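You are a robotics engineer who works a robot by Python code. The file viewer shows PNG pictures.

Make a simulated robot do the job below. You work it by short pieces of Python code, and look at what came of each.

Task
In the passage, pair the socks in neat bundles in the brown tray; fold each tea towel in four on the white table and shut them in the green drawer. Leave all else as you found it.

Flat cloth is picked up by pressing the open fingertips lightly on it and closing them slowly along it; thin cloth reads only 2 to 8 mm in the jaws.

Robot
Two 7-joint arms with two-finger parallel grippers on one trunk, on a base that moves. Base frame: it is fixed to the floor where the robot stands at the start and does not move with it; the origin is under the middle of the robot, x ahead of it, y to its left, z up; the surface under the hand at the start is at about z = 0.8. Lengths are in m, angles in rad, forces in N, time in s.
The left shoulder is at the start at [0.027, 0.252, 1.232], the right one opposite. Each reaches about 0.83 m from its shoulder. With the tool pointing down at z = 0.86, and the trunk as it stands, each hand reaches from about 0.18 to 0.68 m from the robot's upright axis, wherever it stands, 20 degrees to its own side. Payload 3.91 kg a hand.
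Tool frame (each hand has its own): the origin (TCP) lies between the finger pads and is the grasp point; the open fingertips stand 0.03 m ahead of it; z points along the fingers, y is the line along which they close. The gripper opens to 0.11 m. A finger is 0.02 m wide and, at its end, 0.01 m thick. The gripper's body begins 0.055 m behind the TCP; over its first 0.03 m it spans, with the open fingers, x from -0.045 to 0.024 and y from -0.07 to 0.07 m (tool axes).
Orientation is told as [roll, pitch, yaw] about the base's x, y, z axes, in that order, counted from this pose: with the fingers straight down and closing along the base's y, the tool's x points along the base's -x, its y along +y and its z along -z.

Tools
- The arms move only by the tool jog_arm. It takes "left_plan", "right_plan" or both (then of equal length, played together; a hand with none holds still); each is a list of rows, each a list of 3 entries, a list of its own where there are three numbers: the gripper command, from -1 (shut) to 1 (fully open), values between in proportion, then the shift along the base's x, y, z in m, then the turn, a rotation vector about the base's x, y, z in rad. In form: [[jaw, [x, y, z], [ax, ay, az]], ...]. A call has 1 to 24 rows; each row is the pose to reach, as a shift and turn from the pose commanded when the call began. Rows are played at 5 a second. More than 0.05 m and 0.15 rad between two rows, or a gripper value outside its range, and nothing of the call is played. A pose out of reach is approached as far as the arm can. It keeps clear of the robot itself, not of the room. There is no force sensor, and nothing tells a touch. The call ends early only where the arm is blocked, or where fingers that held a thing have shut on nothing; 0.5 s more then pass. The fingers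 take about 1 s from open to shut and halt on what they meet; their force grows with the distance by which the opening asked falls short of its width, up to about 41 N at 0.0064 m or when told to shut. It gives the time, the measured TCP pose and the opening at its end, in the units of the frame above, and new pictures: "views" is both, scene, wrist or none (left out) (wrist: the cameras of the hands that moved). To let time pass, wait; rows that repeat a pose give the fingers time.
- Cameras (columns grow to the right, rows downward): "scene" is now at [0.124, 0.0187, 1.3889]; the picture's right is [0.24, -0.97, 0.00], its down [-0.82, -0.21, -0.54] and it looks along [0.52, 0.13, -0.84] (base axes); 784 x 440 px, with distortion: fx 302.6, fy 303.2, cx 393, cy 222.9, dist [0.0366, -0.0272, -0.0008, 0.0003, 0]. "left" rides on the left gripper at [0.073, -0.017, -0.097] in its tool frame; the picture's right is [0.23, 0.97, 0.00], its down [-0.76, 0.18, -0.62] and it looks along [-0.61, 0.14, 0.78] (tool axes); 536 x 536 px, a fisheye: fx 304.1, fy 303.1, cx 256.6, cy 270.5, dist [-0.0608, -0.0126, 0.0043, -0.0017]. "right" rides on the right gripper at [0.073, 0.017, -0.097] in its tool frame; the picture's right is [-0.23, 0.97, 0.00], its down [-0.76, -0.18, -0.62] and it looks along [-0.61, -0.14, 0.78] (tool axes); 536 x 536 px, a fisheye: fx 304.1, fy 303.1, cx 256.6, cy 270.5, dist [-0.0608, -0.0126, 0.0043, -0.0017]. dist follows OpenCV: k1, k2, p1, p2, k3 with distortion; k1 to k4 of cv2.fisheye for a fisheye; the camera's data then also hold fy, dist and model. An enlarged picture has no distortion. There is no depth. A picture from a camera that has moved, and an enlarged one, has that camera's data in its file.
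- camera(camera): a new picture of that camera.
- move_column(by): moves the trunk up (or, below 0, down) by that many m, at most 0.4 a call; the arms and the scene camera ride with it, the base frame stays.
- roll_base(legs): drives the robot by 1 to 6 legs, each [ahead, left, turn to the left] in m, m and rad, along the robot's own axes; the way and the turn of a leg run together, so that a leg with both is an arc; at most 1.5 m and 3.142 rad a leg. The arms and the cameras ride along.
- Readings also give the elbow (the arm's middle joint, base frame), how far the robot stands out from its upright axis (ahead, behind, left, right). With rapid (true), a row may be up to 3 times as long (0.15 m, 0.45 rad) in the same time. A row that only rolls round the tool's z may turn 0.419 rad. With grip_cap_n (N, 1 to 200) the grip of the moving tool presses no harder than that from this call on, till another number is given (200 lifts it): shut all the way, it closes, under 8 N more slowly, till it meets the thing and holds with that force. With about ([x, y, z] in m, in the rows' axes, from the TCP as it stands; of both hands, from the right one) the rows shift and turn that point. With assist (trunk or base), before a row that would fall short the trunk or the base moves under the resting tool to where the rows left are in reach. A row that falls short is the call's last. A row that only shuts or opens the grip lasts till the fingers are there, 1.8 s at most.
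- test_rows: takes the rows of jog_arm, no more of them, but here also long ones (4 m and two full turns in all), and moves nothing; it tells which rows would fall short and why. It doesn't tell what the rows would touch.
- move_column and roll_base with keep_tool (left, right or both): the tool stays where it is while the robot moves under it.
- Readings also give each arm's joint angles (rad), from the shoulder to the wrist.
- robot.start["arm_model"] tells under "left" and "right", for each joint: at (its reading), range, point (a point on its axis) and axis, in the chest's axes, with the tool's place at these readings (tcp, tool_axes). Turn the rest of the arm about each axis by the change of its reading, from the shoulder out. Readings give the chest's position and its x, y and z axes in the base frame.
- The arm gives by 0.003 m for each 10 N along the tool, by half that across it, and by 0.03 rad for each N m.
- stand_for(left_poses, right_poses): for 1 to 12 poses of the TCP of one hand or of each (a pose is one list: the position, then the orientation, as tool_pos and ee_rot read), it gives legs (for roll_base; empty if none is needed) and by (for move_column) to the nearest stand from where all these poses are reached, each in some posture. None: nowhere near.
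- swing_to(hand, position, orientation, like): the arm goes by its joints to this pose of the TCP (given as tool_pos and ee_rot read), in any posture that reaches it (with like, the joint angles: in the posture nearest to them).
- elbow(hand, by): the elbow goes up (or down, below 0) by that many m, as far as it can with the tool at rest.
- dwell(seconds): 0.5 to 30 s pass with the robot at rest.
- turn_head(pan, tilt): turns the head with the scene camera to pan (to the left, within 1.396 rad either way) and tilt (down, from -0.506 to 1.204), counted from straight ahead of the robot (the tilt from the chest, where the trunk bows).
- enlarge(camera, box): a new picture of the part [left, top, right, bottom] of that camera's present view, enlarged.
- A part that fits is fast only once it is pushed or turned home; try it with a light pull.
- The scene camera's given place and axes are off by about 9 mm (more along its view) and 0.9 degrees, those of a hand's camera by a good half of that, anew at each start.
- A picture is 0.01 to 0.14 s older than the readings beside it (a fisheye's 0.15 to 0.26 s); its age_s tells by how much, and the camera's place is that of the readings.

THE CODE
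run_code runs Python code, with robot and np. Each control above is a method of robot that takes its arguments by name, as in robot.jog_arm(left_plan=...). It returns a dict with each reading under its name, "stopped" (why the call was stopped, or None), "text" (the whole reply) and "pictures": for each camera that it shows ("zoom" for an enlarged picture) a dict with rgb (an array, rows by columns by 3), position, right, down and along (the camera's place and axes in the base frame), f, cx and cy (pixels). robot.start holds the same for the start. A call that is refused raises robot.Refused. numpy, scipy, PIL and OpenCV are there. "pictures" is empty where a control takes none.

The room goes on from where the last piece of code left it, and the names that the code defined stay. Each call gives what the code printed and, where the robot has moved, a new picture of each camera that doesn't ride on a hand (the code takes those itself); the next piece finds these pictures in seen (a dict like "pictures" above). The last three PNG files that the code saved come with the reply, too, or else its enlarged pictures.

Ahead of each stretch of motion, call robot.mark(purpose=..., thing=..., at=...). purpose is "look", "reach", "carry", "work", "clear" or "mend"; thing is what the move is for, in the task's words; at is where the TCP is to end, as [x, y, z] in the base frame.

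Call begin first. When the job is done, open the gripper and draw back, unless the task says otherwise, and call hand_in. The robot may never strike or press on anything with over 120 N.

Request:
begin()

```text
The code runs in /workdir/runs/start0.
time_s: 0.0
left_tool_pos: [0.5306, 0.2797, 0.9375]
left_ee_rot: [0.007, 0.0, 0.0]
left_finger_gap: 0.11
left_joint angles: [1.278, 0.684, -1.037, 1.473, 1.138, -1.693, 0.651]
left_elbow: [0.2701, 0.442, 1.1041]
right_tool_pos: [0.4836, -0.1201, 0.8499]
right_ee_rot: [-0.002, -0.003, 0.0]
right_finger_gap: 0.11
right_joint angles: [0.977, 0.298, -0.883, 1.487, 0.726, -1.766, 0.81]
right_elbow: [0.258, -0.3271, 1.0019]
trunk travel left (down, up): [-0.485, 0.029]
robot x, y, heading: [0.002, -0.0023, -0.001]
stands out: [0.58, 0.28, 0.52, 0.4]
chest position: [0.008, 0.0001, 1.2366]
chest axes: [[0.9696, 0.0, -0.2446], [0.0, 1.0, 0.0], [0.2446, 0.0, 0.9696]]
head pan, tilt: [0.248, 1.0]
at 0 s; pictures: scene
```

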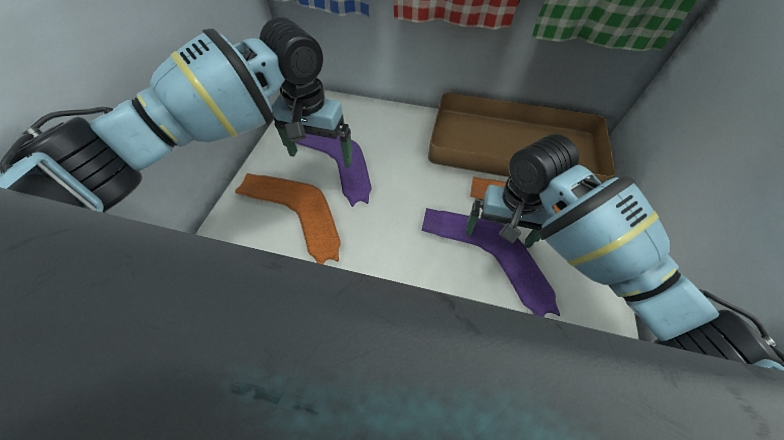

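```python
import json, PIL.Image as I
print(robot.start.keys())
print(robot.start['text'])
print(robot.start['arm_model'])
print([m for m in dir(robot) if not m.startswith('_')])
for c in ['scene','left','right']:
    r=robot.camera(camera=c)
    p=r['pictures'][c]
    print({k:v for k,v in p.items() if k!='rgb'})
    I.fromarray(p['rgb']).resize((p['rgb'].shape[1]*2,p['rgb'].shape[0]*2),I.LANCZOS).save(c+'.png')
```

```text
dict_keys(['stopped', 'text', 'time_s', 'left_tool_pos', 'left_ee_rot', 'left_finger_gap', 'left_joint angles', 'left_elbow', 'right_tool_pos', 'right_ee_rot', 'right_finger_gap', 'right_joint angles', 'right_elbow', 'trunk travel left (down, up)', 'robot x, y, heading', 'stands out', 'chest position', 'chest axes', 'head pan, tilt', 'pictures', 'arm_model'])
time_s: 0.0
left_tool_pos: [0.5306, 0.2797, 0.9375]
left_ee_rot: [0.007, 0.0, 0.0]
left_finger_gap: 0.11
left_joint angles: [1.278, 0.684, -1.037, 1.473, 1.138, -1.693, 0.651]
left_elbow: [0.2701, 0.442, 1.1041]
right_tool_pos: [0.4836, -0.1201, 0.8499]
right_ee_rot: [-0.002, -0.003, 0.0]
right_finger_gap: 0.11
right_joint angles: [0.977, 0.298, -0.883, 1.487, 0.726, -1.766, 0.81]
right_elbow: [0.258, -0.3271, 1.0019]
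trunk travel left (down, up): [-0.485, 0.029]
robot x, y, heading: [0.002, -0.0023, -0.001]
stands out: [0.58, 0.28, 0.52, 0.4]
chest position: [0.008, 0.0001, 1.2366]
chest axes: [[0.9696, 0.0, -0.2446], [0.0, 1.0, 0.0], [0.2446, 0.0, 0.9696]]
head pan, tilt: [0.248, 1.0]
{'left': {'at': [1.27793, 0.68469, -1.03638, 1.47306, 1.1383, -1.69279, 0.65048], 'range': [[-1.15192, 2.96706], [-0.40143, 2.56563], [-2.56563, 2.56563], [0.03491, 2.51327], [-2.86234, 2.86234], [-2.00713, 2.00713], [-3.00197, 3.00197]], 'point': [[0.02, 0.182, 0.0], [0.02, 0.252, 0.0], [0.094, 0.3151, -0.0223], [0.2869, 0.4425, -0.0645], [0.3795, 0.4042, -0.0419], [0.5336, 0.2785, 0.0222], [0.547, 0.2789, -0.0311]], 'axis': [[0.0, -1.0, 0.0], [0.2886, 0.0, 0.9574], [-0.7416, -0.6325, 0.2236], [0.0601, -0.3945, -0.9169], [-0.7374, 0.6016, -0.3072], [-0.5857, -0.796, -0.153], [-0.2443, -0.0067, 0.9697]], 'slides': [False, False, False, False, False, False, False], 'tcp': [0.58, 0.2798, -0.162], 'tool_axes': [[-0.9697, -0.0004, -0.2443], [-0.002, 1.0, 0.0064], [0.2443, 0.0067, -0.9697]]}, 'right': {'at': [0.97669, 0.29775, -0.88244, 1.4872, 0.72571, -1.76575, 0.81053], 'range': [[-1.15192, 2.96706], [-0.40143, 2.56563], [-2.56563, 2.56563], [0.03491, 2.51327], [-2.86234, 2.86234], [-2.00713, 2.00713], [-3.00197, 3.00197]], 'point': [[0.02, -0.182, 0.0], [0.02, -0.252, 0.0], [0.0991, -0.2813, -0.0534], [0.2999, -0.3275, -0.1661], [0.382, -0.2682, -0.1483], [0.5089, -0.1196, -0.0745], [0.5225, -0.1197, -0.1278]], 'axis': [[0.0, -1.0, 0.0], [-0.5598, 0.0, -0.8286], [0.7922, -0.2933, -0.5352], [0.2779, -0.6074, 0.7442], [0.6075, 0.7112, 0.3536], [0.7017, -0.6892, 0.1806], [0.2474, -0.002, -0.9689]], 'slides': [False, False, False, False, False, False, False], 'tcp': [0.5559, -0.12, -0.2586], 'tool_axes': [[-0.9689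, 0.0001, -0.2474], [0.0006, 1.0, -0.0019], [0.2474, -0.002, -0.9689]]}}
['Refused', 'start']
{'position': array([0.124 , 0.0187, 1.3889]), 'right': array([ 0.2449, -0.9695,  0.    ]), 'down': array([-0.8157, -0.2061, -0.5405]), 'along': array([ 0.5241,  0.1324, -0.8413]), 'f': 302.6, 'cx': 393.0, 'cy': 222.9, 'fy': 303.2, 'dist': array([ 0.0366, -0.0272, -0.0008,  0.0003,  0.    ]), 'model': 'radial', 'age_s': 0.023}
{'position': array([0.4574, 0.262 , 1.0345]), 'right': array([-0.2266,  0.9739,  0.0068]), 'down': array([0.7622, 0.1729, 0.6238]), 'along': array([ 0.6064,  0.1465, -0.7815]), 'f': 304.1, 'cx': 256.6, 'cy': 270.5, 'fy': 303.1, 'dist': array([-0.0608, -0.0126,  0.0043, -0.0017]), 'model': 'fisheye', 'age_s': 0.181}
{'position': array([ 0.4112, -0.1032,  0.9472]), 'right': array([ 0.2282,  0.9736, -0.0013]), 'down': array([ 0.7598, -0.1773,  0.6254]), 'along': array([ 0.6087, -0.1438, -0.7802]), 'f': 304.1, 'cx': 256.6, 'cy': 270.5, 'fy': 303.1, 'dist': array([-0.0608, -0.0126,  0.0043, -0.0017]), 'model': 'fisheye', 'age_s': 0.25}
at 0 s; pictures: scene.png, left.png, right.png
```

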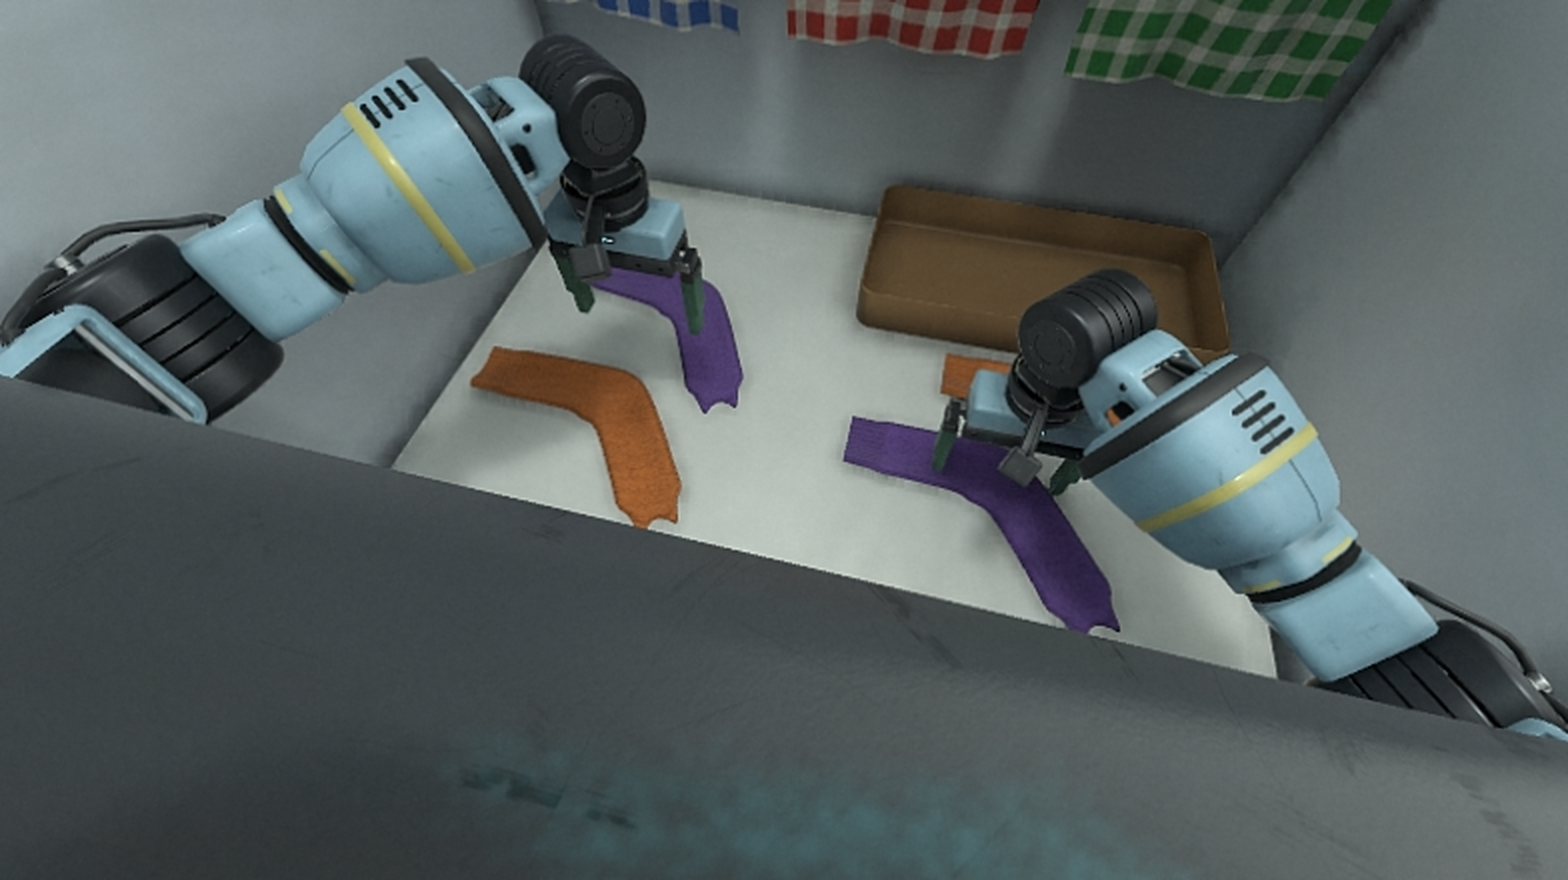

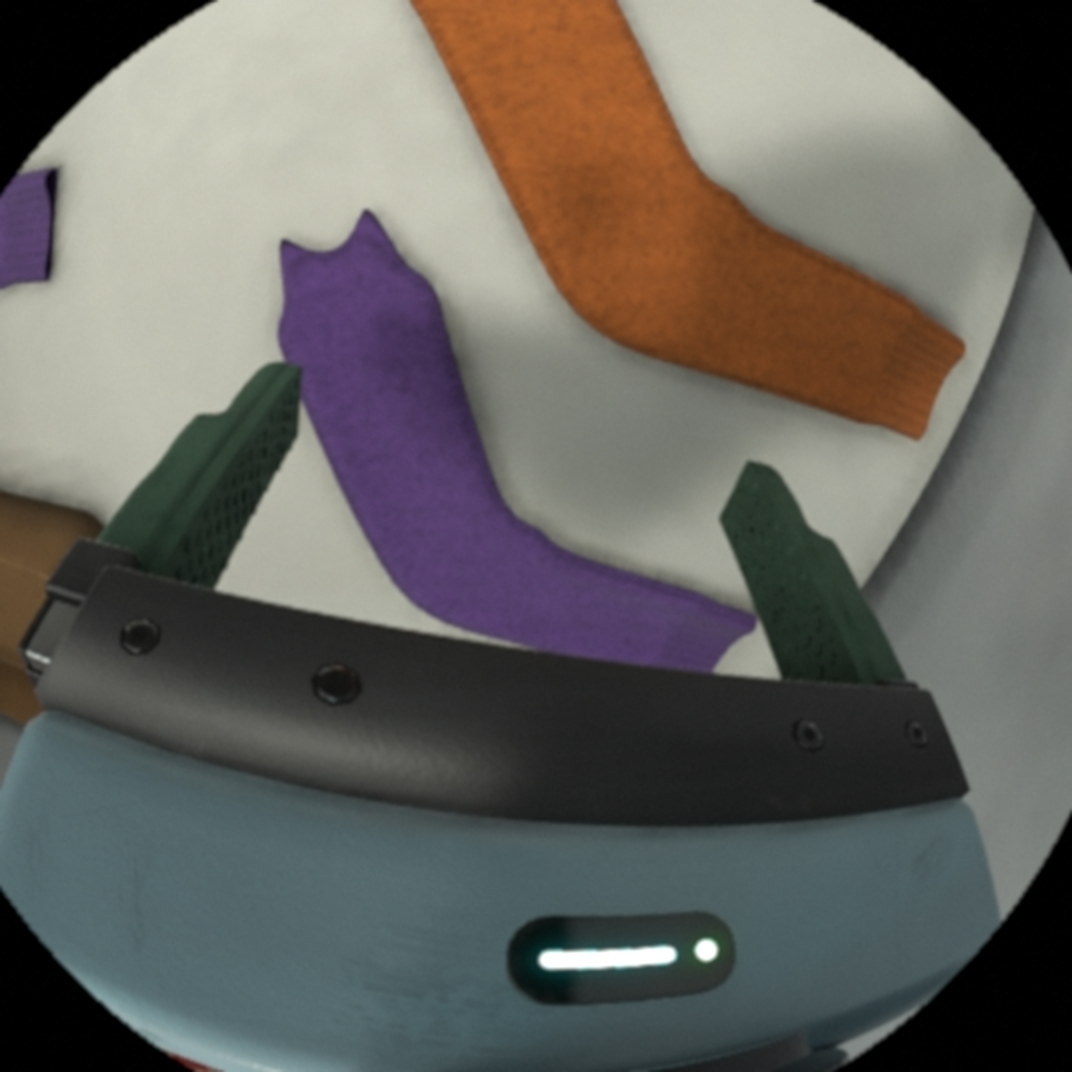

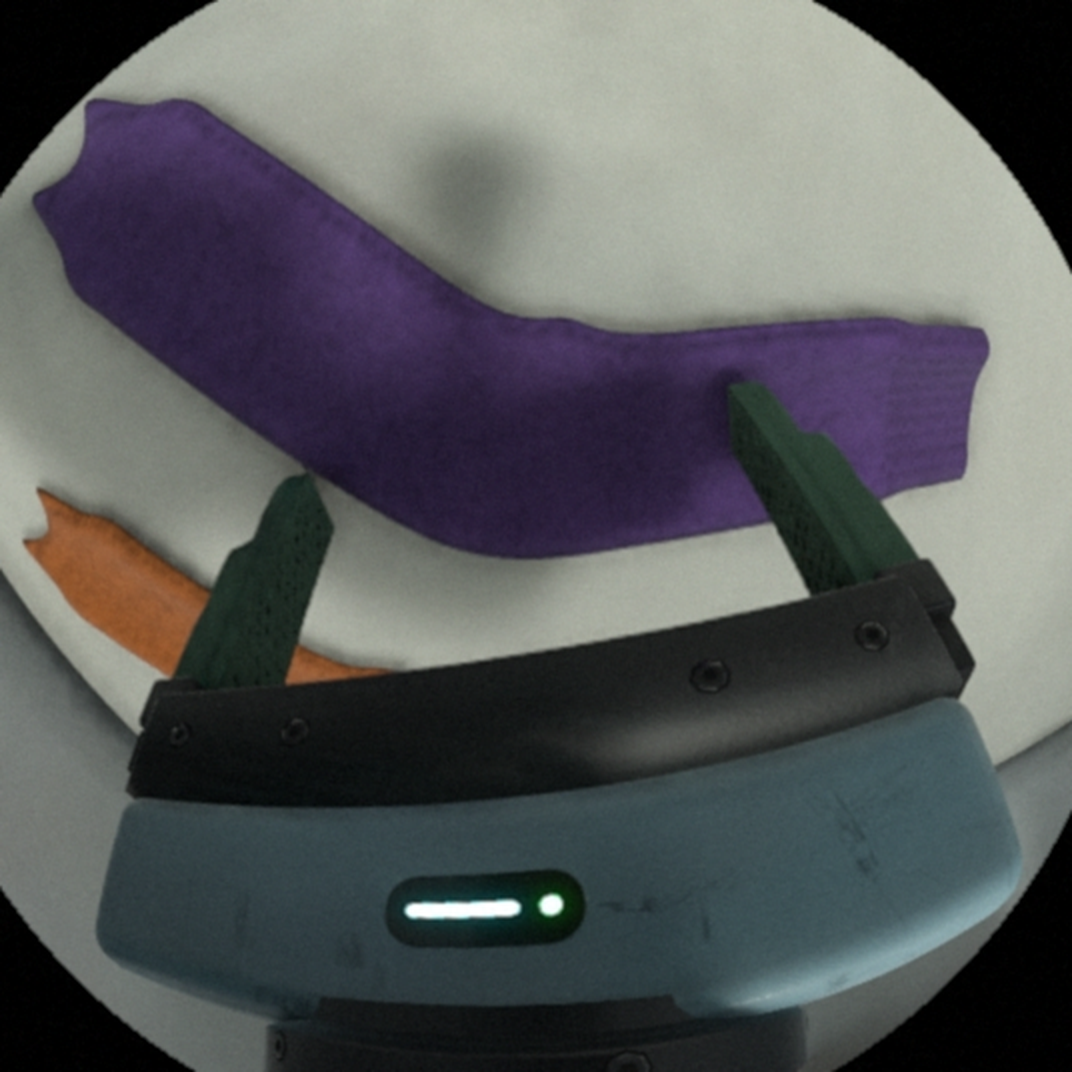

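```python
import cv2
from scipy.spatial.transform import Rotation as Rot
np.set_printoptions(precision=4,suppress=True)
def ray(p,uv):
    uv=np.array(uv,float).reshape(-1,1,2)
    K=np.array([[p['f'],0,p['cx']],[0,p.get('fy',p['f']),p['cy']],[0,0,1]])
    if 'dist' in p and p.get('model')=='fisheye':
        n=cv2.fisheye.undistortPoints(uv,K,np.array(p['dist']))
    elif 'dist' in p:
        n=cv2.undistortPointsIter(uv,K,np.array(p['dist']),None,None,(3,50,1e-9))
    else:
        n=cv2.undistortPoints(uv,K,None)
    n=n.reshape(-1,2)
    d=n[:,:1]*p['right']+n[:,1:]*p['down']+p['along']
    return d/np.linalg.norm(d,axis=1,keepdims=True)
def onplane(p,uv,val,ax=2):
    d=ray(p,uv); t=(val-p['position'][ax])/d[:,ax]
    return p['position']+d*t[:,None]
def proj(p,X):
    X=np.array(X,float).reshape(-1,3)-p['position']
    c=np.stack([X@p['right'],X@p['down'],X@p['along']],1)
    K=np.array([[p['f'],0,p['cx']],[0,p.get('fy',p['f']),p['cy']],[0,0,1]])
    if 'dist' in p and p.get('model')=='fisheye':
        r=np.hypot(c[:,0],c[:,1]); th=np.arctan2(r,c[:,2]); k=p['dist']
        td=th*(1+k[0]*th**2+k[1]*th**4+k[2]*th**6+k[3]*th**8)
        s=td/np.maximum(r,1e-9)
        return np.stack([K[0,0]*c[:,0]*s+K[0,2],K[1,1]*c[:,1]*s+K[1,2]],1)
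    x=c[:,0]/c[:,2];y=c[:,1]/c[:,2]
    if 'dist' in p:
        k=p['dist'];r2=x*x+y*y
        rad=1+k[0]*r2+k[1]*r2*r2+k[4]*r2**3
        x,y=x*rad+2*k[2]*x*y+k[3]*(r2+2*x*x), y*rad+k[2]*(r2+2*y*y)+2*k[3]*x*y
        bad=(r2>3.2)|(c[:,2]<=0)
        x=np.where(bad,-99,x)
    return np.stack([K[0,0]*x+K[0,2],K[1,1]*y+K[1,2]],1)
def tri(obs):
    A=np.zeros((3,3));b=np.zeros(3);L=[]
    for p,uv in obs:
        d=ray(p,uv)[0];M=np.eye(3)-np.outer(d,d);A+=M;b+=M@p['position'];L.append((M,p['position']))
    X=np.linalg.solve(A,b)
    return X,[float(np.linalg.norm(M@(X-o))) for M,o in L]
def save(p,name,s=2):
    a=p['rgb'] if isinstance(p,dict) else p
    I.fromarray(a).resize((int(a.shape[1]*s),int(a.shape[0]*s)),I.LANCZOS).save(name+'.png')
def cam(c): return robot.camera(camera=c)['pictures'][c]
S0=cam('scene');L0=cam('left');R0=cam('right')
robot.mark(purpose='look',thing='tea towels and green drawer',at=[0.4836,-0.1201,0.8499])
r=robot.turn_head(pan=0.0,tilt=0.3); S1=r['pictures']['scene']; save(S1,'a'); print(r['text'])
```

```text
time_s: 1.5
left_tool_pos: [0.5306, 0.2797, 0.9375]
left_ee_rot: [0.007, 0.0, 0.0]
left_finger_gap: 0.11
left_joint angles: [1.278, 0.684, -1.037, 1.473, 1.138, -1.693, 0.651]
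left_elbow: [0.2701, 0.442, 1.1041]
right_tool_pos: [0.4836, -0.1201, 0.8499]
right_ee_rot: [-0.002, -0.003, 0.0]
right_finger_gap: 0.11
right_joint angles: [0.977, 0.298, -0.883, 1.487, 0.726, -1.766, 0.81]
right_elbow: [0.258, -0.3271, 1.0019]
trunk travel left (down, up): [-0.485, 0.029]
robot x, y, heading: [0.002, -0.0023, -0.001]
stands out: [0.58, 0.28, 0.52, 0.4]
chest position: [0.008, 0.0001, 1.2366]
chest axes: [[0.9696, 0.0, -0.2446], [0.0, 1.0, 0.0], [0.2446, 0.0, 0.9696]]
head pan, tilt: [-0.002, 0.302]
at 1 s; pictures: scene, a.png
```

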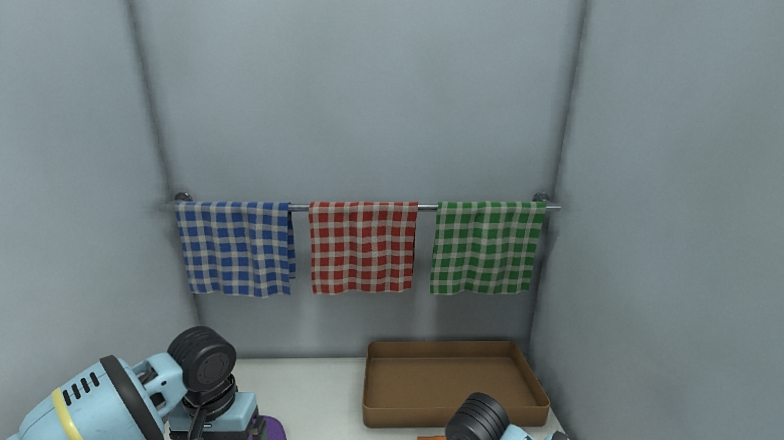

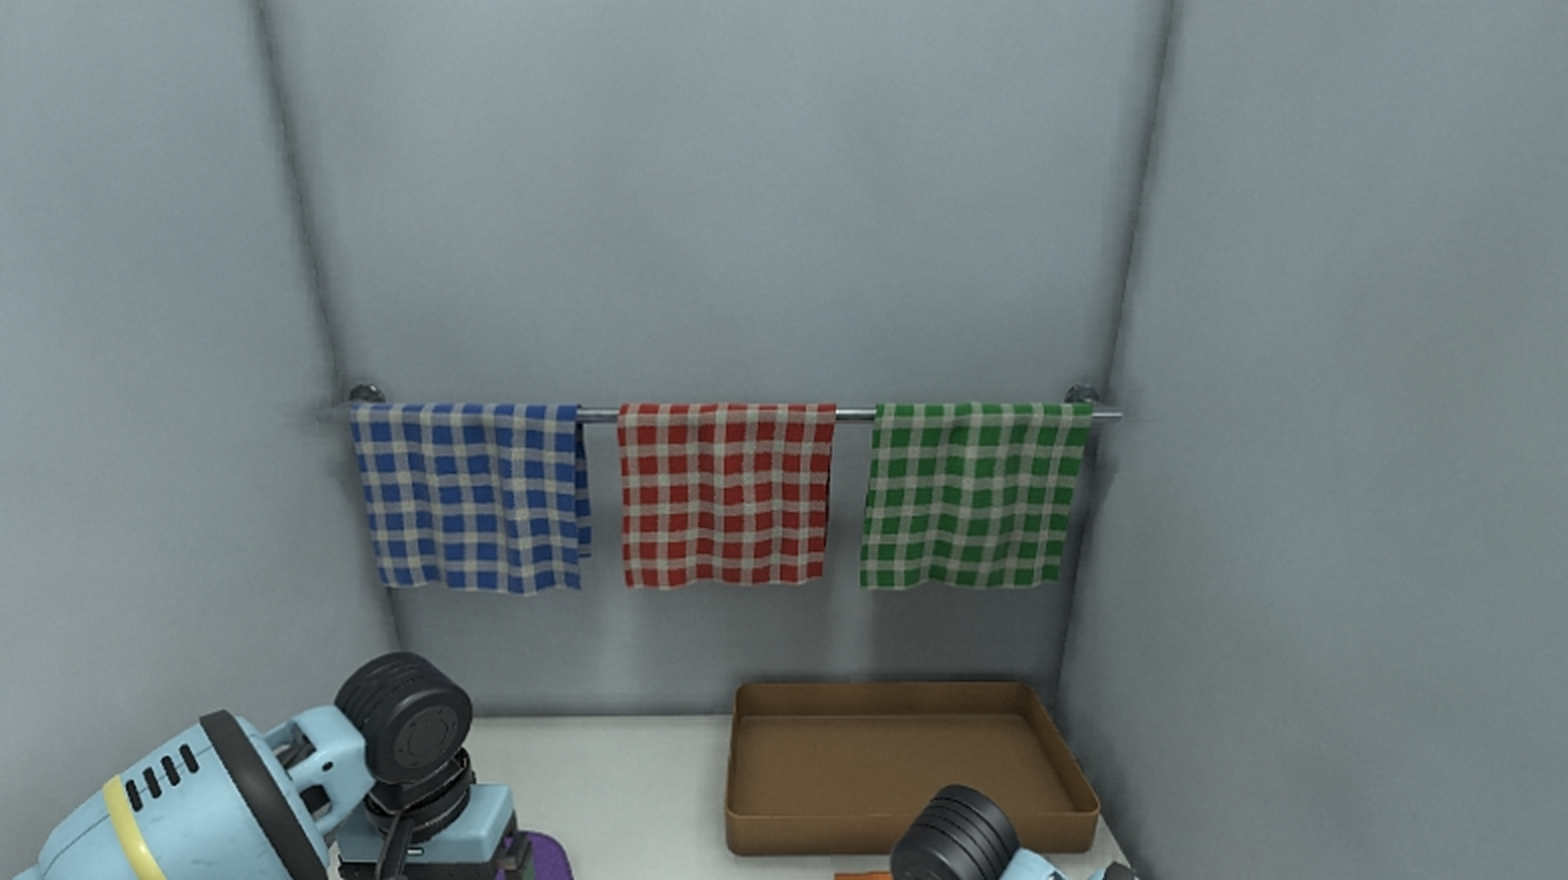

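```python
r=robot.turn_head(pan=1.39,tilt=0.45); S2=r['pictures']['scene']; save(S2,'a',1.5)
r=robot.turn_head(pan=-1.39,tilt=0.45); S3=r['pictures']['scene']; save(S3,'b',1.5)
for s in (S1,S2,S3): print({k:v for k,v in s.items() if k in('position','along')})
```

```text
{'position': array([ 0.1553, -0.0002,  1.4552]), 'along': array([ 0.9549, -0.0015, -0.2968])}
{'position': array([0.0683, 0.1017, 1.4396]), 'along': array([ 0.1611,  0.8857, -0.4354])}
{'position': array([ 0.0683, -0.1017,  1.4394]), 'along': array([ 0.1615, -0.885 , -0.4366])}
at 6 s; pictures: scene, a.png, b.png
```

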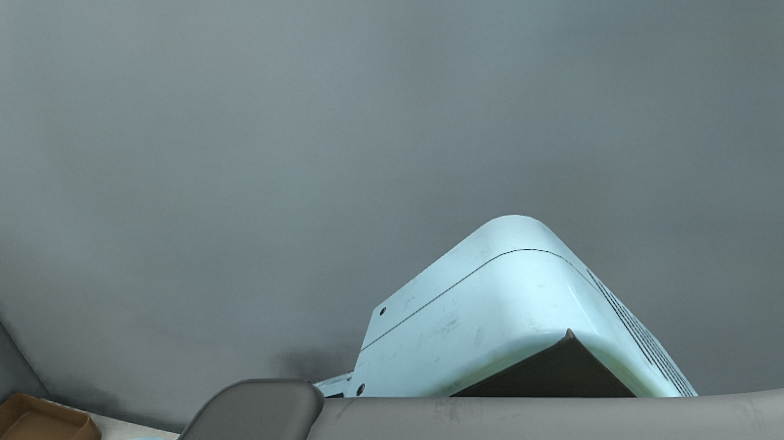

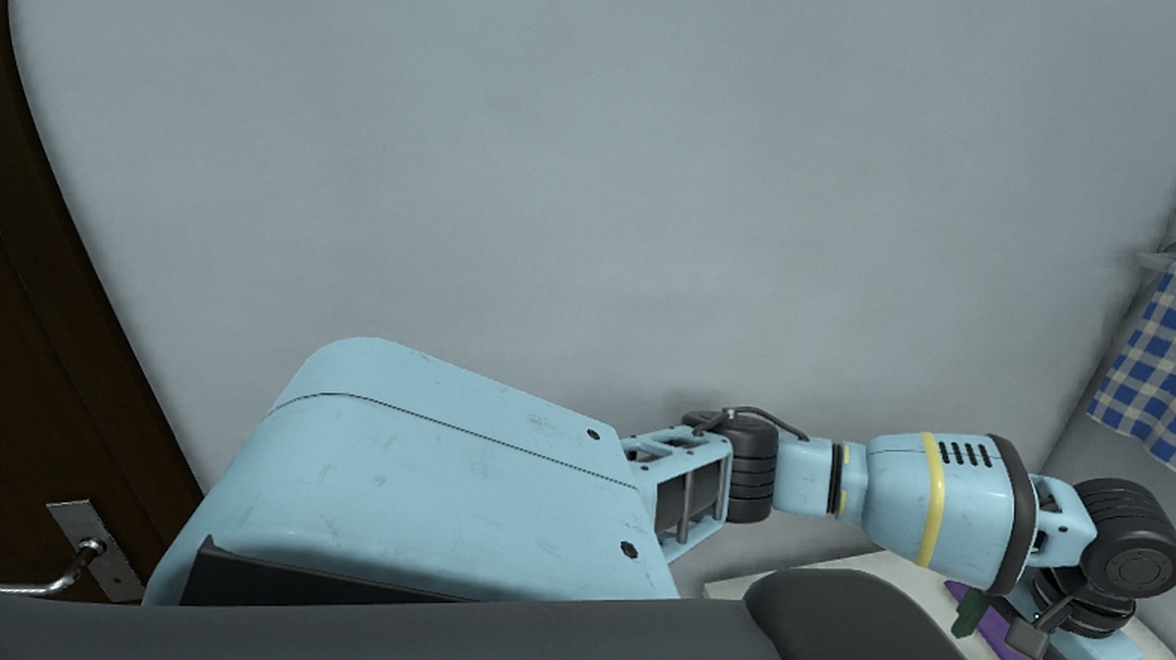

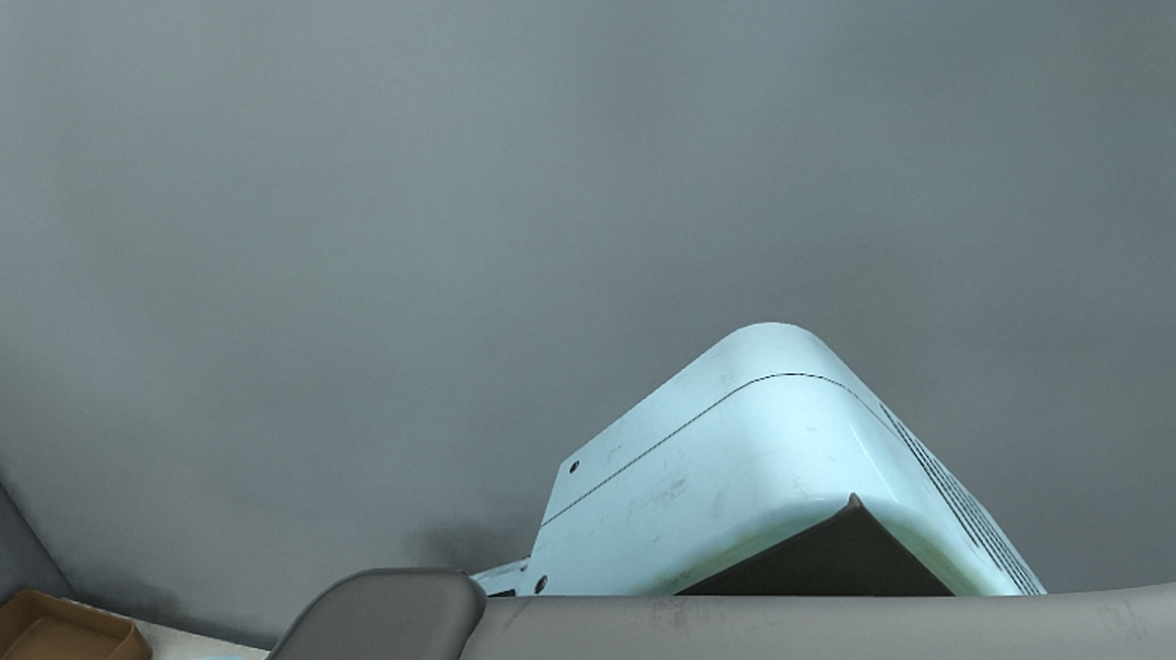

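```python
r=robot.turn_head(pan=0.0,tilt=0.75); S4=r['pictures']['scene']; save(S4,'a',2)
# triangulate sock features
print('purple R cuff near', tri([(S0,(844/2,461/2)),(R0,(988/2,335/2)),(L0,(57/2,168/2))]))
print('purple R cuff far', tri([(S0,(852/2,417/2)),(R0,(964/2,476/2)),(L0,(50/2,279/2))]))
print('orange L cuff near', tri([(S0,(472/2,384/2)),(L0,(964/2,348/2))]))
print('orange L cuff far', tri([(S0,(493/2,347/2)),(L0,(920/2,438/2))]))
print('purple L toe', tri([(S0,(704/2,413/2)),(L0,(367/2,210/2))]),tri([(S0,(736/2,407/2)),(L0,(283/2,240/2))]))
print('green BL',tri([(S0,(1065/2,75/2)),(S1,(861/2,586/2))]))
print('green BR',tri([(S0,(1327/2,97/2)),(S1,(1058/2,580/2))]))
print('red BL',tri([(S0,(788/2,36/2)),(S1,(626/2,586/2))]))
print('red BR',tri([(S0,(1022/2,53/2)),(S1,(822/2,576/2))]))
print('blue BL',tri([(S2,(1088/1.5,414/1.5)),(S1,(383/2,585/2))]))
```

```text
purple R cuff near (array([0.4757, 0.0426, 0.8023]), [0.008553003261179467, 0.002887910353060037, 0.009051629300899576])
purple R cuff far (array([0.5366, 0.0431, 0.8006]), [0.010305127918737842, 0.004004669309108039, 0.007997244204035301])
orange L cuff near (array([0.4639, 0.4791, 0.8283]), [0.0035206970964910753, 0.0035206970964908745])
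orange L cuff far (array([0.5169, 0.4778, 0.8315]), [0.006253359990244836, 0.0062533599902448375])
purple L toe (array([0.4944, 0.2146, 0.8194]), [0.00546965418323584, 0.005469654183235828]) (array([0.5116, 0.1821, 0.8163]), [0.007075971573204286, 0.007075971573204233])
green BL (array([ 0.7919, -0.0902,  1.0836]), [0.0002219970657004831, 0.0002219970657004667])
green BR (array([ 0.787 , -0.3173,  1.0953]), [0.0008286637033541494, 0.0008286637033540201])
red BL (array([0.7559, 0.1769, 1.105 ]), [0.0004406411868058381, 0.0004406411868057829])
red BR (array([ 0.7792, -0.0433,  1.1039]), [0.0005992376106354434, 0.000599237610635374])
blue BL (array([0.7689, 0.454 , 1.0999]), [0.00019122685514159882, 0.00019122685514133656])
at 8 s; pictures: scene, a.png
```

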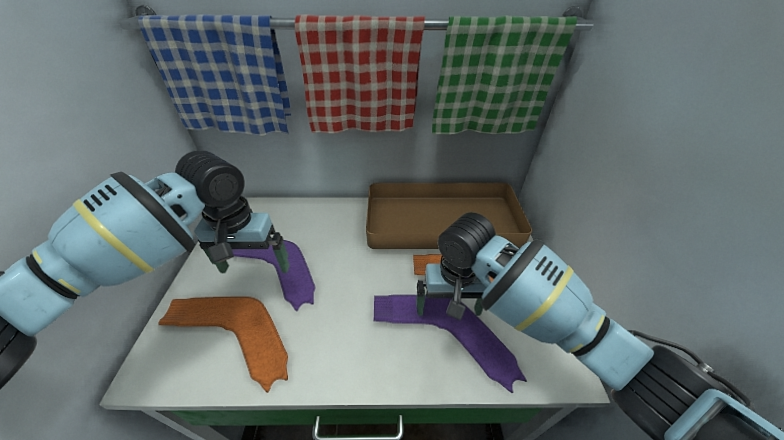

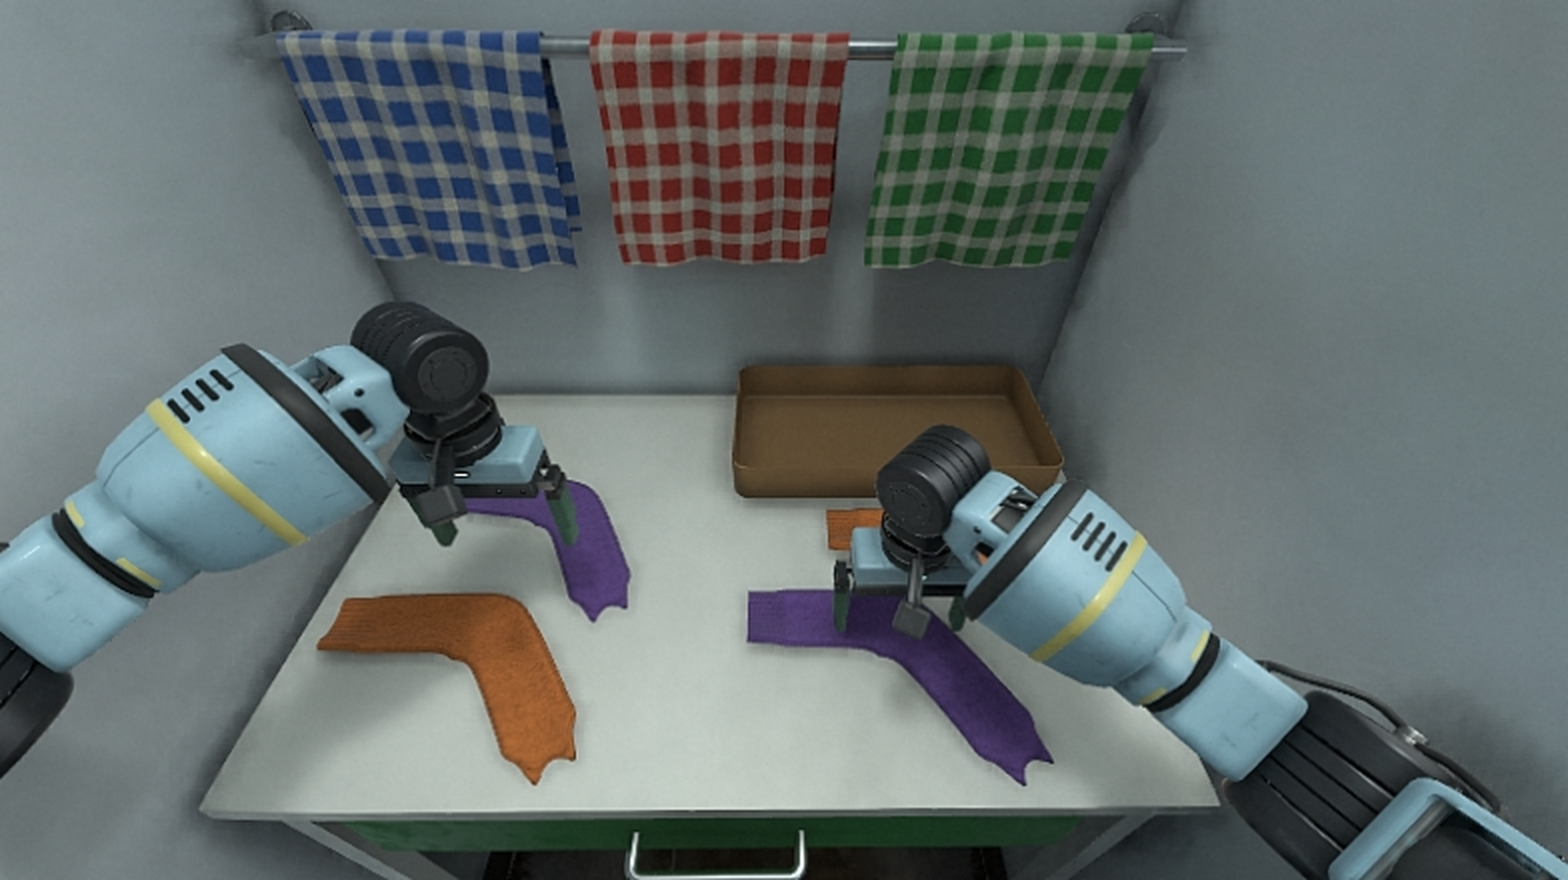

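```python
def topview(p,z,xr=(0.25,0.95),yr=(-0.45,0.6),res=0.001,grid=0.05,name=None):
    xs=np.arange(xr[1],xr[0],-res);ys=np.arange(yr[1],yr[0],-res)
    X,Y=np.meshgrid(xs,ys,indexing='ij')
    uv=proj(p,np.stack([X.ravel(),Y.ravel(),np.full(X.size,z)],1)).reshape(X.shape+(2,)).astype(np.float32)
    im=cv2.remap(p['rgb'],uv[...,0],uv[...,1],cv2.INTER_CUBIC)
    if grid:
        ov=im.copy()
        for x in np.arange(np.ceil(xr[0]/grid)*grid,xr[1],grid):
            r_=int(round((xr[1]-x)/res));cv2.line(ov,(0,r_),(im.shape[1],r_),(255,255,0),1)
        for y in np.arange(np.ceil(yr[0]/grid)*grid,yr[1],grid):
            c=int(round((yr[1]-y)/res));cv2.line(ov,(c,0),(c,im.shape[0]),(255,255,0),1)
        im=cv2.addWeighted(im,0.7,ov,0.3,0)
        for x in np.arange(np.ceil(xr[0]/grid)*grid,xr[1],grid):
            r_=int(round((xr[1]-x)/res));cv2.putText(im,'%.2f'%x,(2,r_-2),0,0.4,(255,0,0),1)
        for y in np.arange(np.ceil(yr[0]/grid)*grid,yr[1],grid):
            c=int(round((yr[1]-y)/res));cv2.putText(im,'%.2f'%y,(c+1,12),0,0.4,(255,0,0),1)
    if name: I.fromarray(im).save(name+'.png')
    return im
def zoom(c,box):
    r=robot.enlarge(camera=c,box=box); return r['pictures']['zoom']
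topview(S4,0.8,name='a')
Z=zoom('scene',[200,360,520,440]); print({k:v for k,v in Z.items() if k!='rgb'},Z['rgb'].shape); save(Z,'b',1)
Z2=zoom('scene',[100,0,340,150]); save(Z2,'c',1)
```

```text
{'position': array([0.142, 0.   , 1.41 ]), 'right': array([ 0.0009, -1.    ,  0.    ]), 'down': array([-0.6817, -0.0006, -0.7316]), 'along': array([ 0.7316,  0.0007, -0.6817]), 'f': 748.3, 'cx': 472.9, 'cy': -211.6, 'age_s': 0.018} (443, 784, 3)
at 8 s; pictures: a.png, b.png, c.png
```

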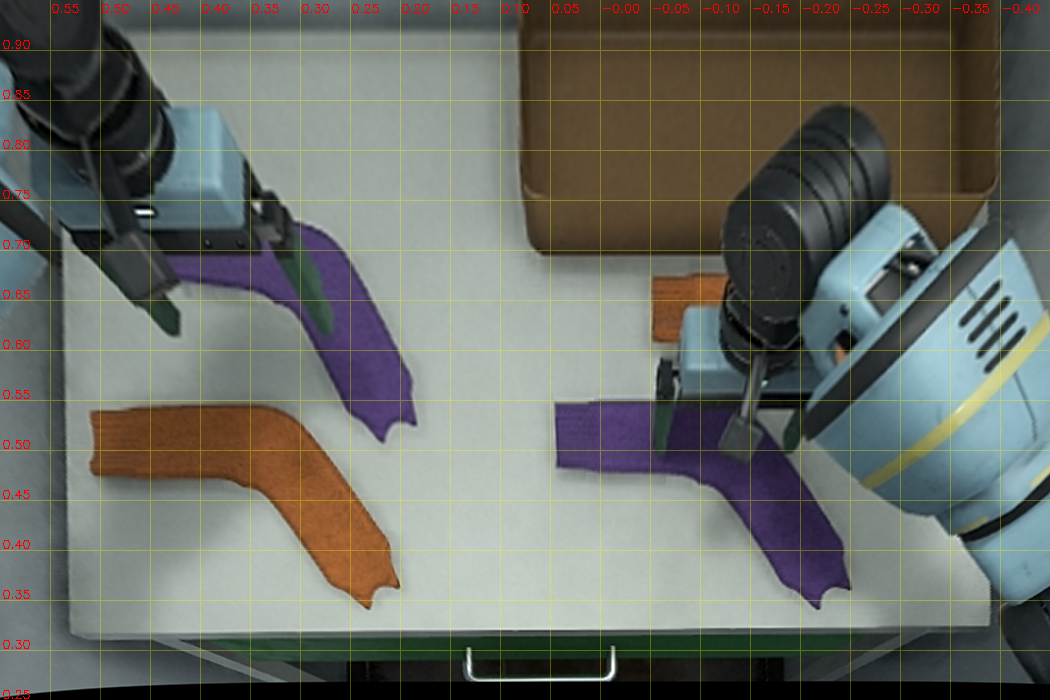

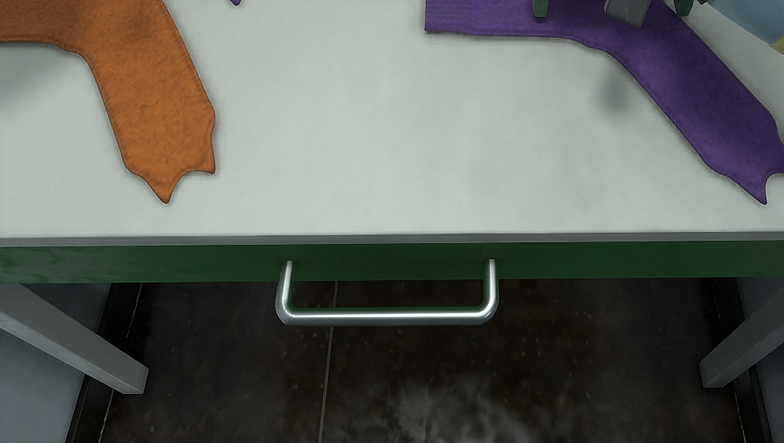

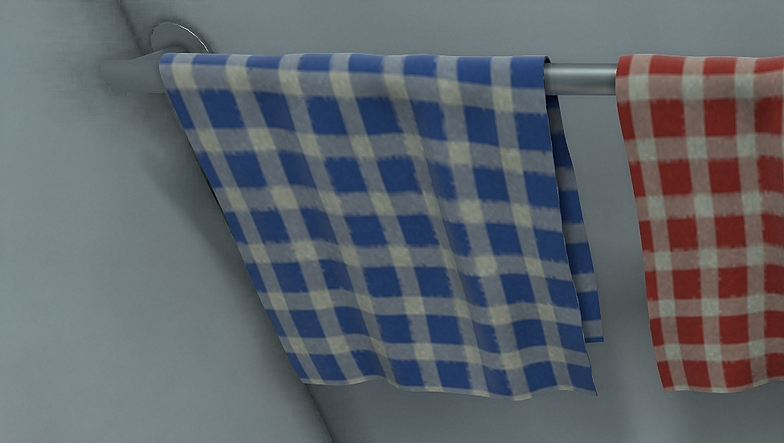

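```python
for x in (0.92,0.94):
    print(x,'left corner',onplane(S1,[(260/2,0),(330/2,330/2),(403/2,645/2)],x,0))
    print(x,'right corner',onplane(S1,[(1173/2,0),(1112/2,360/2),(1057/2,700/2)],x,0))
print('rail right end',tri([(S1,(1121/2,414/2)),(S4,(1186/2,50/2))]))
print('red TL',tri([(S1,(620/2,406/2)),(S4,(592/2,32/2))]))
print('red TR',tri([(S1,(836/2,406/2)),(S4,(848/2,35/2))]))
print('red BL',tri([(S1,(626/2,586/2)),(S4,(622/2,263/2)),(S0,(788/2,36/2))]))
print('green BL',tri([(S1,(861/2,586/2)),(S4,(865/2,266/2)),(S0,(1065/2,75/2))]))
Zs=[zoom('scene',b) for b in ([280,0,460,150],[420,0,620,150],[350,160,550,280])]
for z,n in zip(Zs,'abc'): save(z,n,1.5)
```

```text
0.92 left corner [[0.92   0.5637 1.7174]
 [0.92   0.5614 1.3667]
 [0.92   0.5561 0.9145]]
0.92 right corner [[ 0.92   -0.4144  1.7142]
 [ 0.92   -0.4113  1.3299]
 [ 0.92   -0.4096  0.8168]]
0.94 left corner [[0.94   0.5784 1.7242]
 [0.94   0.5761 1.3644]
 [0.94   0.5706 0.9003]]
0.94 right corner [[ 0.94   -0.4253  1.721 ]
 [ 0.94   -0.4221  1.3266]
 [ 0.94   -0.4203  0.8001]]
rail right end (array([ 0.7882, -0.3593,  1.2937]), [1.6384318177246924e-05, 1.6384318177171186e-05])
red TL (array([0.7316, 0.159 , 1.3165]), [0.0015842234398097063, 0.001584223439809717])
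red TR (array([ 0.7589, -0.0521,  1.3101]), [0.00018806689314551195, 0.00018806689314559847])
red BL (array([0.7529, 0.1762, 1.1071]), [0.00020855192453813335, 0.0009713769307825716, 0.0009444874328439989])
green BL (array([ 0.789 , -0.0897,  1.0858]), [0.0003500131656088644, 0.0011297936769481627, 0.0008258367795133693])
at 8 s; pictures: a.png, b.png, c.png
```

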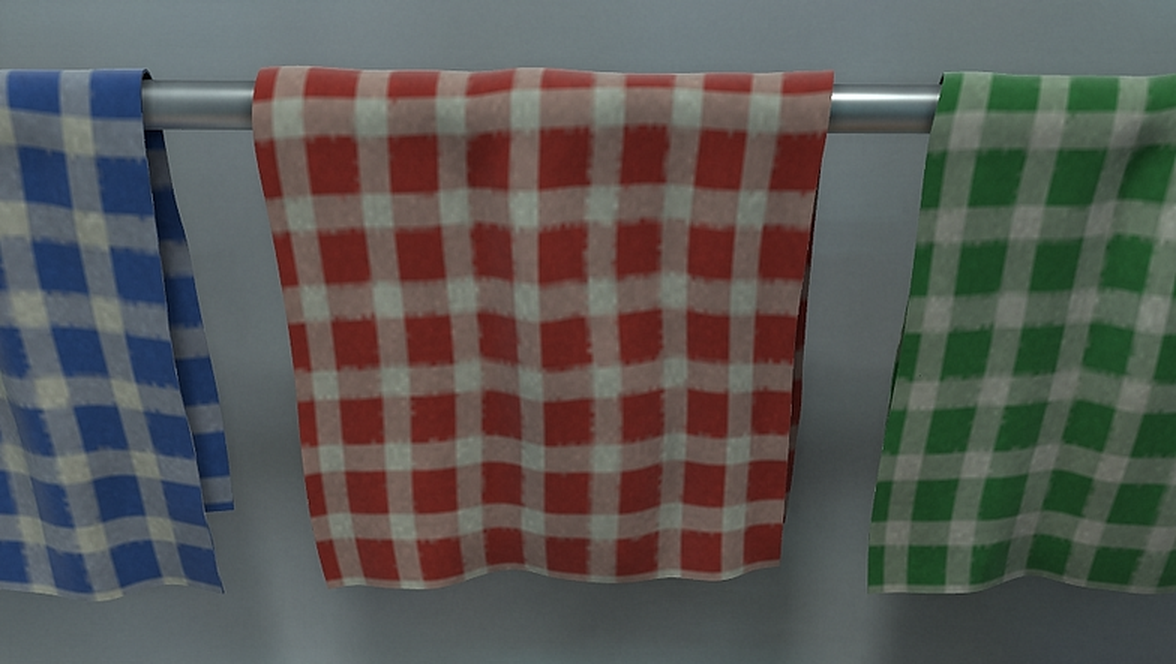

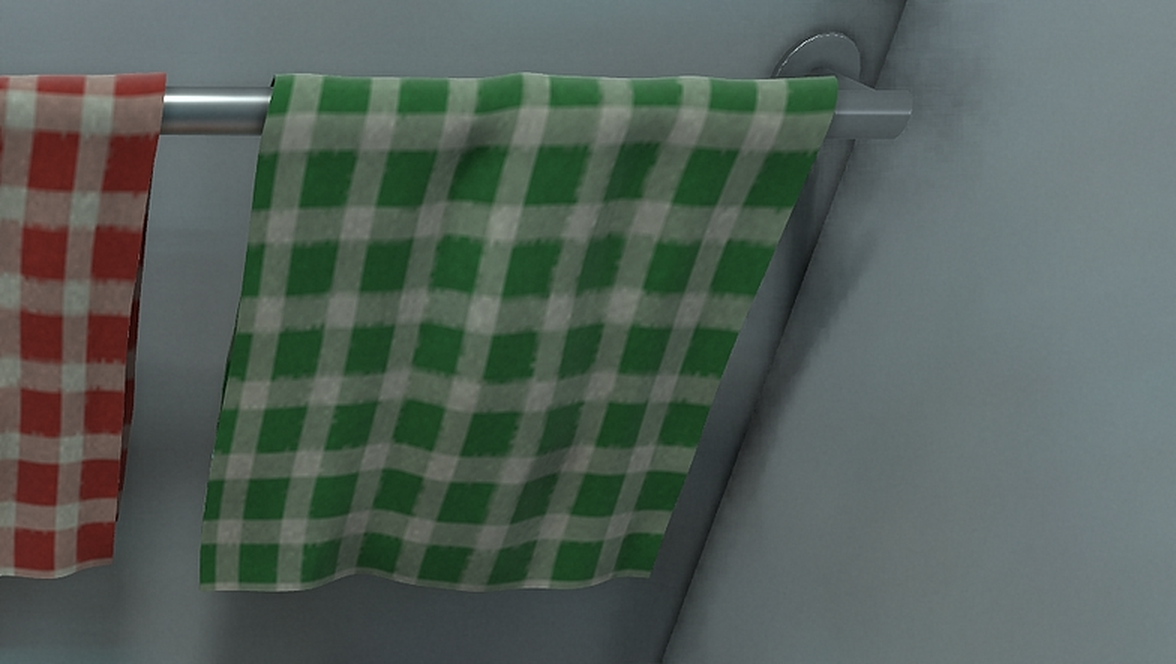

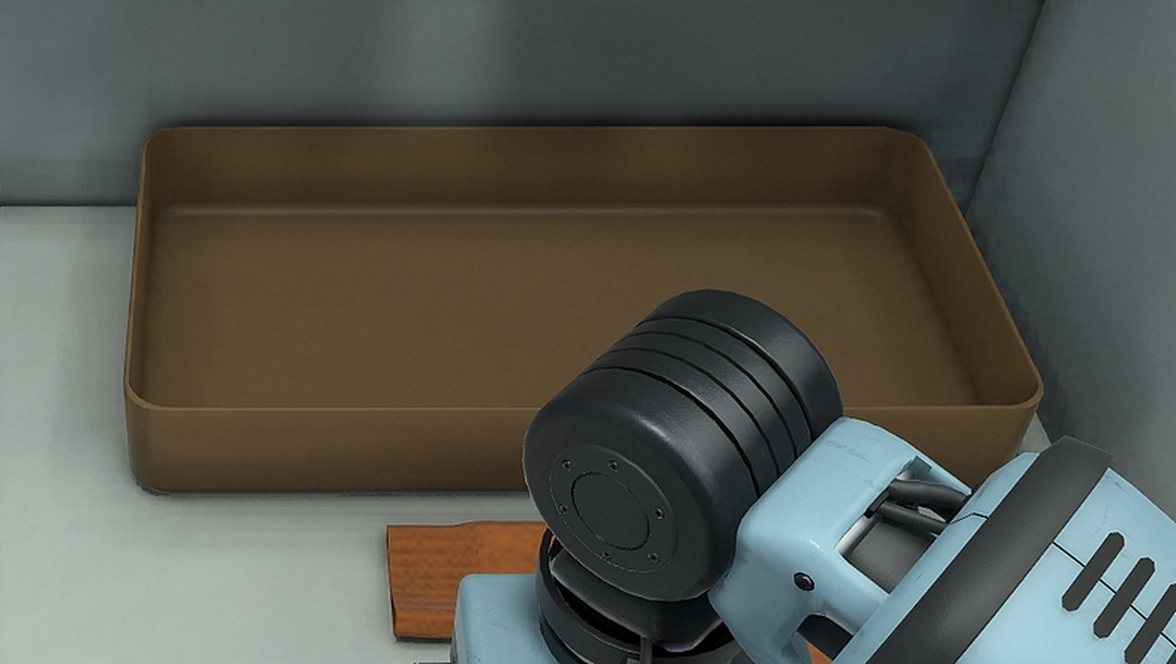

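```python
AM=robot.start['arm_model']
def fk(h,q,st):
    m=AM[h];Rm=np.eye(3);t=np.zeros(3);pts=[];axs=[]
    for i in range(7):
        a=np.array(m['axis'][i]);a=a/np.linalg.norm(a);p=np.array(m['point'][i])
        pts.append(Rm@p+t);axs.append(Rm@a)
        Ri=Rot.from_rotvec(a*(q[i]-m['at'][i])).as_matrix()
        t=t+Rm@(p-Ri@p);Rm=Rm@Ri
    C=np.array(st['chest axes']).T;c=np.array(st['chest position'])
    tcp=C@(Rm@np.array(m['tcp'])+t)+c
    Rt=C@Rm@np.array(m['tool_axes']).T
    return tcp,Rt,np.array(pts)@C.T+c,np.array(axs)@C.T
st=robot.start
for h in('left','right'):
    tcp,Rt,pts,axs=fk(h,st[h+'_joint angles'],st);print(tcp,Rt,pts,sep='\n')
    print(fk(h,np.zeros(7),{'chest axes':np.eye(3),'chest position':np.zeros(3)}))
r=robot.test_rows(left_plan=[[1,[0.05,0.05,-0.1],[0,0,0.5]]],right_plan=[[1,[0.3,0.0,0.05],[0,0,0]]])
print(r)
print(robot.stand_for(right_poses=[[0.8,-0.1,0.85,0,0,0]]))
```

```text
[0.5307 0.2796 0.9375]
[[-1.     -0.0001 -0.0006]
 [-0.0002  1.      0.0071]
 [ 0.0006  0.0071 -1.    ]]
[[0.0274 0.1821 1.2317]
 [0.0274 0.2521 1.2317]
 [0.0937 0.3151 1.192 ]
 [0.2705 0.4424 1.1038]
 [0.3658 0.404  1.103 ]
 [0.5308 0.2782 1.1274]
 [0.5307 0.2786 1.0725]]
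(array([ 0.02  ,  0.2521, -0.83  ]), array([[-1.    , -0.0001, -0.0001],
       [-0.0001,  1.    ,  0.0002],
       [ 0.0001,  0.0002, -1.    ]]), array([[ 0.02  ,  0.182 ,  0.    ],
       [ 0.02  ,  0.252 ,  0.    ],
       [ 0.02  ,  0.252 , -0.0998],
       [ 0.05  ,  0.252 , -0.3328],
       [ 0.0201,  0.2521, -0.4311],
       [ 0.02  ,  0.2521, -0.64  ],
       [ 0.02  ,  0.2521, -0.695 ]]), array([[ 0.    , -1.    ,  0.    ],
       [ 1.    ,  0.    ,  0.0001],
       [-0.    , -0.0001,  1.    ],
       [ 0.    , -1.    , -0.0001],
       [ 0.    , -0.0002,  1.    ],
       [ 0.0001, -1.    , -0.0001],
       [ 0.0001, -0.0002,  1.    ]]))
[ 0.4837 -0.12    0.8498]
[[-1.     -0.0006  0.0025]
 [-0.0006  1.     -0.0026]
 [-0.0025 -0.0026 -1.    ]]
[[ 0.0274 -0.1819  1.2317]
 [ 0.0274 -0.2519  1.2317]
 [ 0.091  -0.2812  1.1606]
 [ 0.2582 -0.3275  1.0023]
 [ 0.3422 -0.2682  0.9994]
 [ 0.4832 -0.1195  1.0398]
 [ 0.4834 -0.1197  0.9848]]
(array([ 0.0199, -0.252 , -0.83  ]), array([[-1.    ,  0.0001,  0.    ],
       [ 0.0001,  1.    ,  0.0001],
       [-0.    ,  0.0001, -1.    ]]), array([[ 0.02  , -0.182 ,  0.    ],
       [ 0.02  , -0.252 ,  0.    ],
       [ 0.02  , -0.252 , -0.0998],
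       [ 0.05  , -0.252 , -0.3328],
       [ 0.02  , -0.252 , -0.4311],
       [ 0.0199, -0.252 , -0.64  ],
       [ 0.0199, -0.2519, -0.695 ]]), array([[ 0.    , -1.    ,  0.    ],
       [-1.    ,  0.    ,  0.0001],
       [-0.    ,  0.0001, -1.    ],
       [-0.0001, -1.    , -0.0001],
       [ 0.    ,  0.0001, -1.    ],
       [-0.0001, -1.    , -0.0001],
       [ 0.    ,  0.0001, -1.    ]]))
{'stopped': None, 'text': 'right hand would fall short: row 1 (row 1: the arm is stretched; short by 0.151 m and 0.0 rad; no clear posture reaches the last pose from here; it does with the base 0.2 m ahead and 0.0 to the left; with assist the robot looks for a place from which the rows are in reach)', 'right hand would fall short': 'row 1 (row 1: the arm is stretched; short by 0.151 m and 0.0 rad; no clear posture reaches the last pose from here; it does with the base 0.2 m ahead and 0.0 to the left; with assist the robot looks for a place from which the rows are in reach)', 'pictures': {}}
{'stopped': None, 'text': 'legs: [[0.225, 0.15, 0.0]]\nby: -0.1', 'legs': [[0.225, 0.15, 0.0]], 'by': -0.1, 'pictures': {}}
at 8 s; pictures: scene
```

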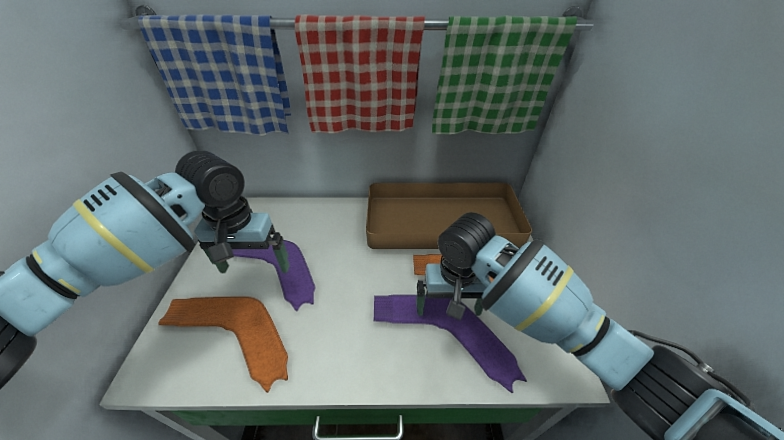

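```python
R00=np.diag([-1.,1,-1])
def RT(rpy): return Rot.from_euler('xyz',rpy).as_matrix()@R00
def tipcorners(st,h):
    P=np.array(st[h+'_tool_pos']);Rm=RT(st[h+'_ee_rot']);g=st[h+'_finger_gap']/2
    out=[]
    for s in(1,-1):
        for x in(0.01,-0.01):
            for y in(g,g+0.01): out.append(P+Rm@np.array([x,s*y,0.03]))
    return np.array(out)
def overlay(p,X,s=1,col=(255,0,0),im=None):
    if im is None: im=np.array(I.fromarray(p['rgb']).resize((int(p['rgb'].shape[1]*s),int(p['rgb'].shape[0]*s)),I.LANCZOS))
    for u in proj(p,X): cv2.circle(im,(int(round((u[0]+.5)*s-.5)),int(round((u[1]+.5)*s-.5))),2,col,-1)
    return im
ZL=zoom('scene',[190,220,320,293]);ZR=zoom('scene',[385,265,515,338])
save(overlay(ZL,tipcorners(st,'left'),1.5),'a',1);save(overlay(ZR,tipcorners(st,'right'),1.5),'b',1)
save(np.hstack([overlay(L0,tipcorners(st,'left'),1.5),overlay(R0,tipcorners(st,'right'),1.5)]),'c',1)
```

```text
at 8 s; pictures: a.png, b.png, c.png
```

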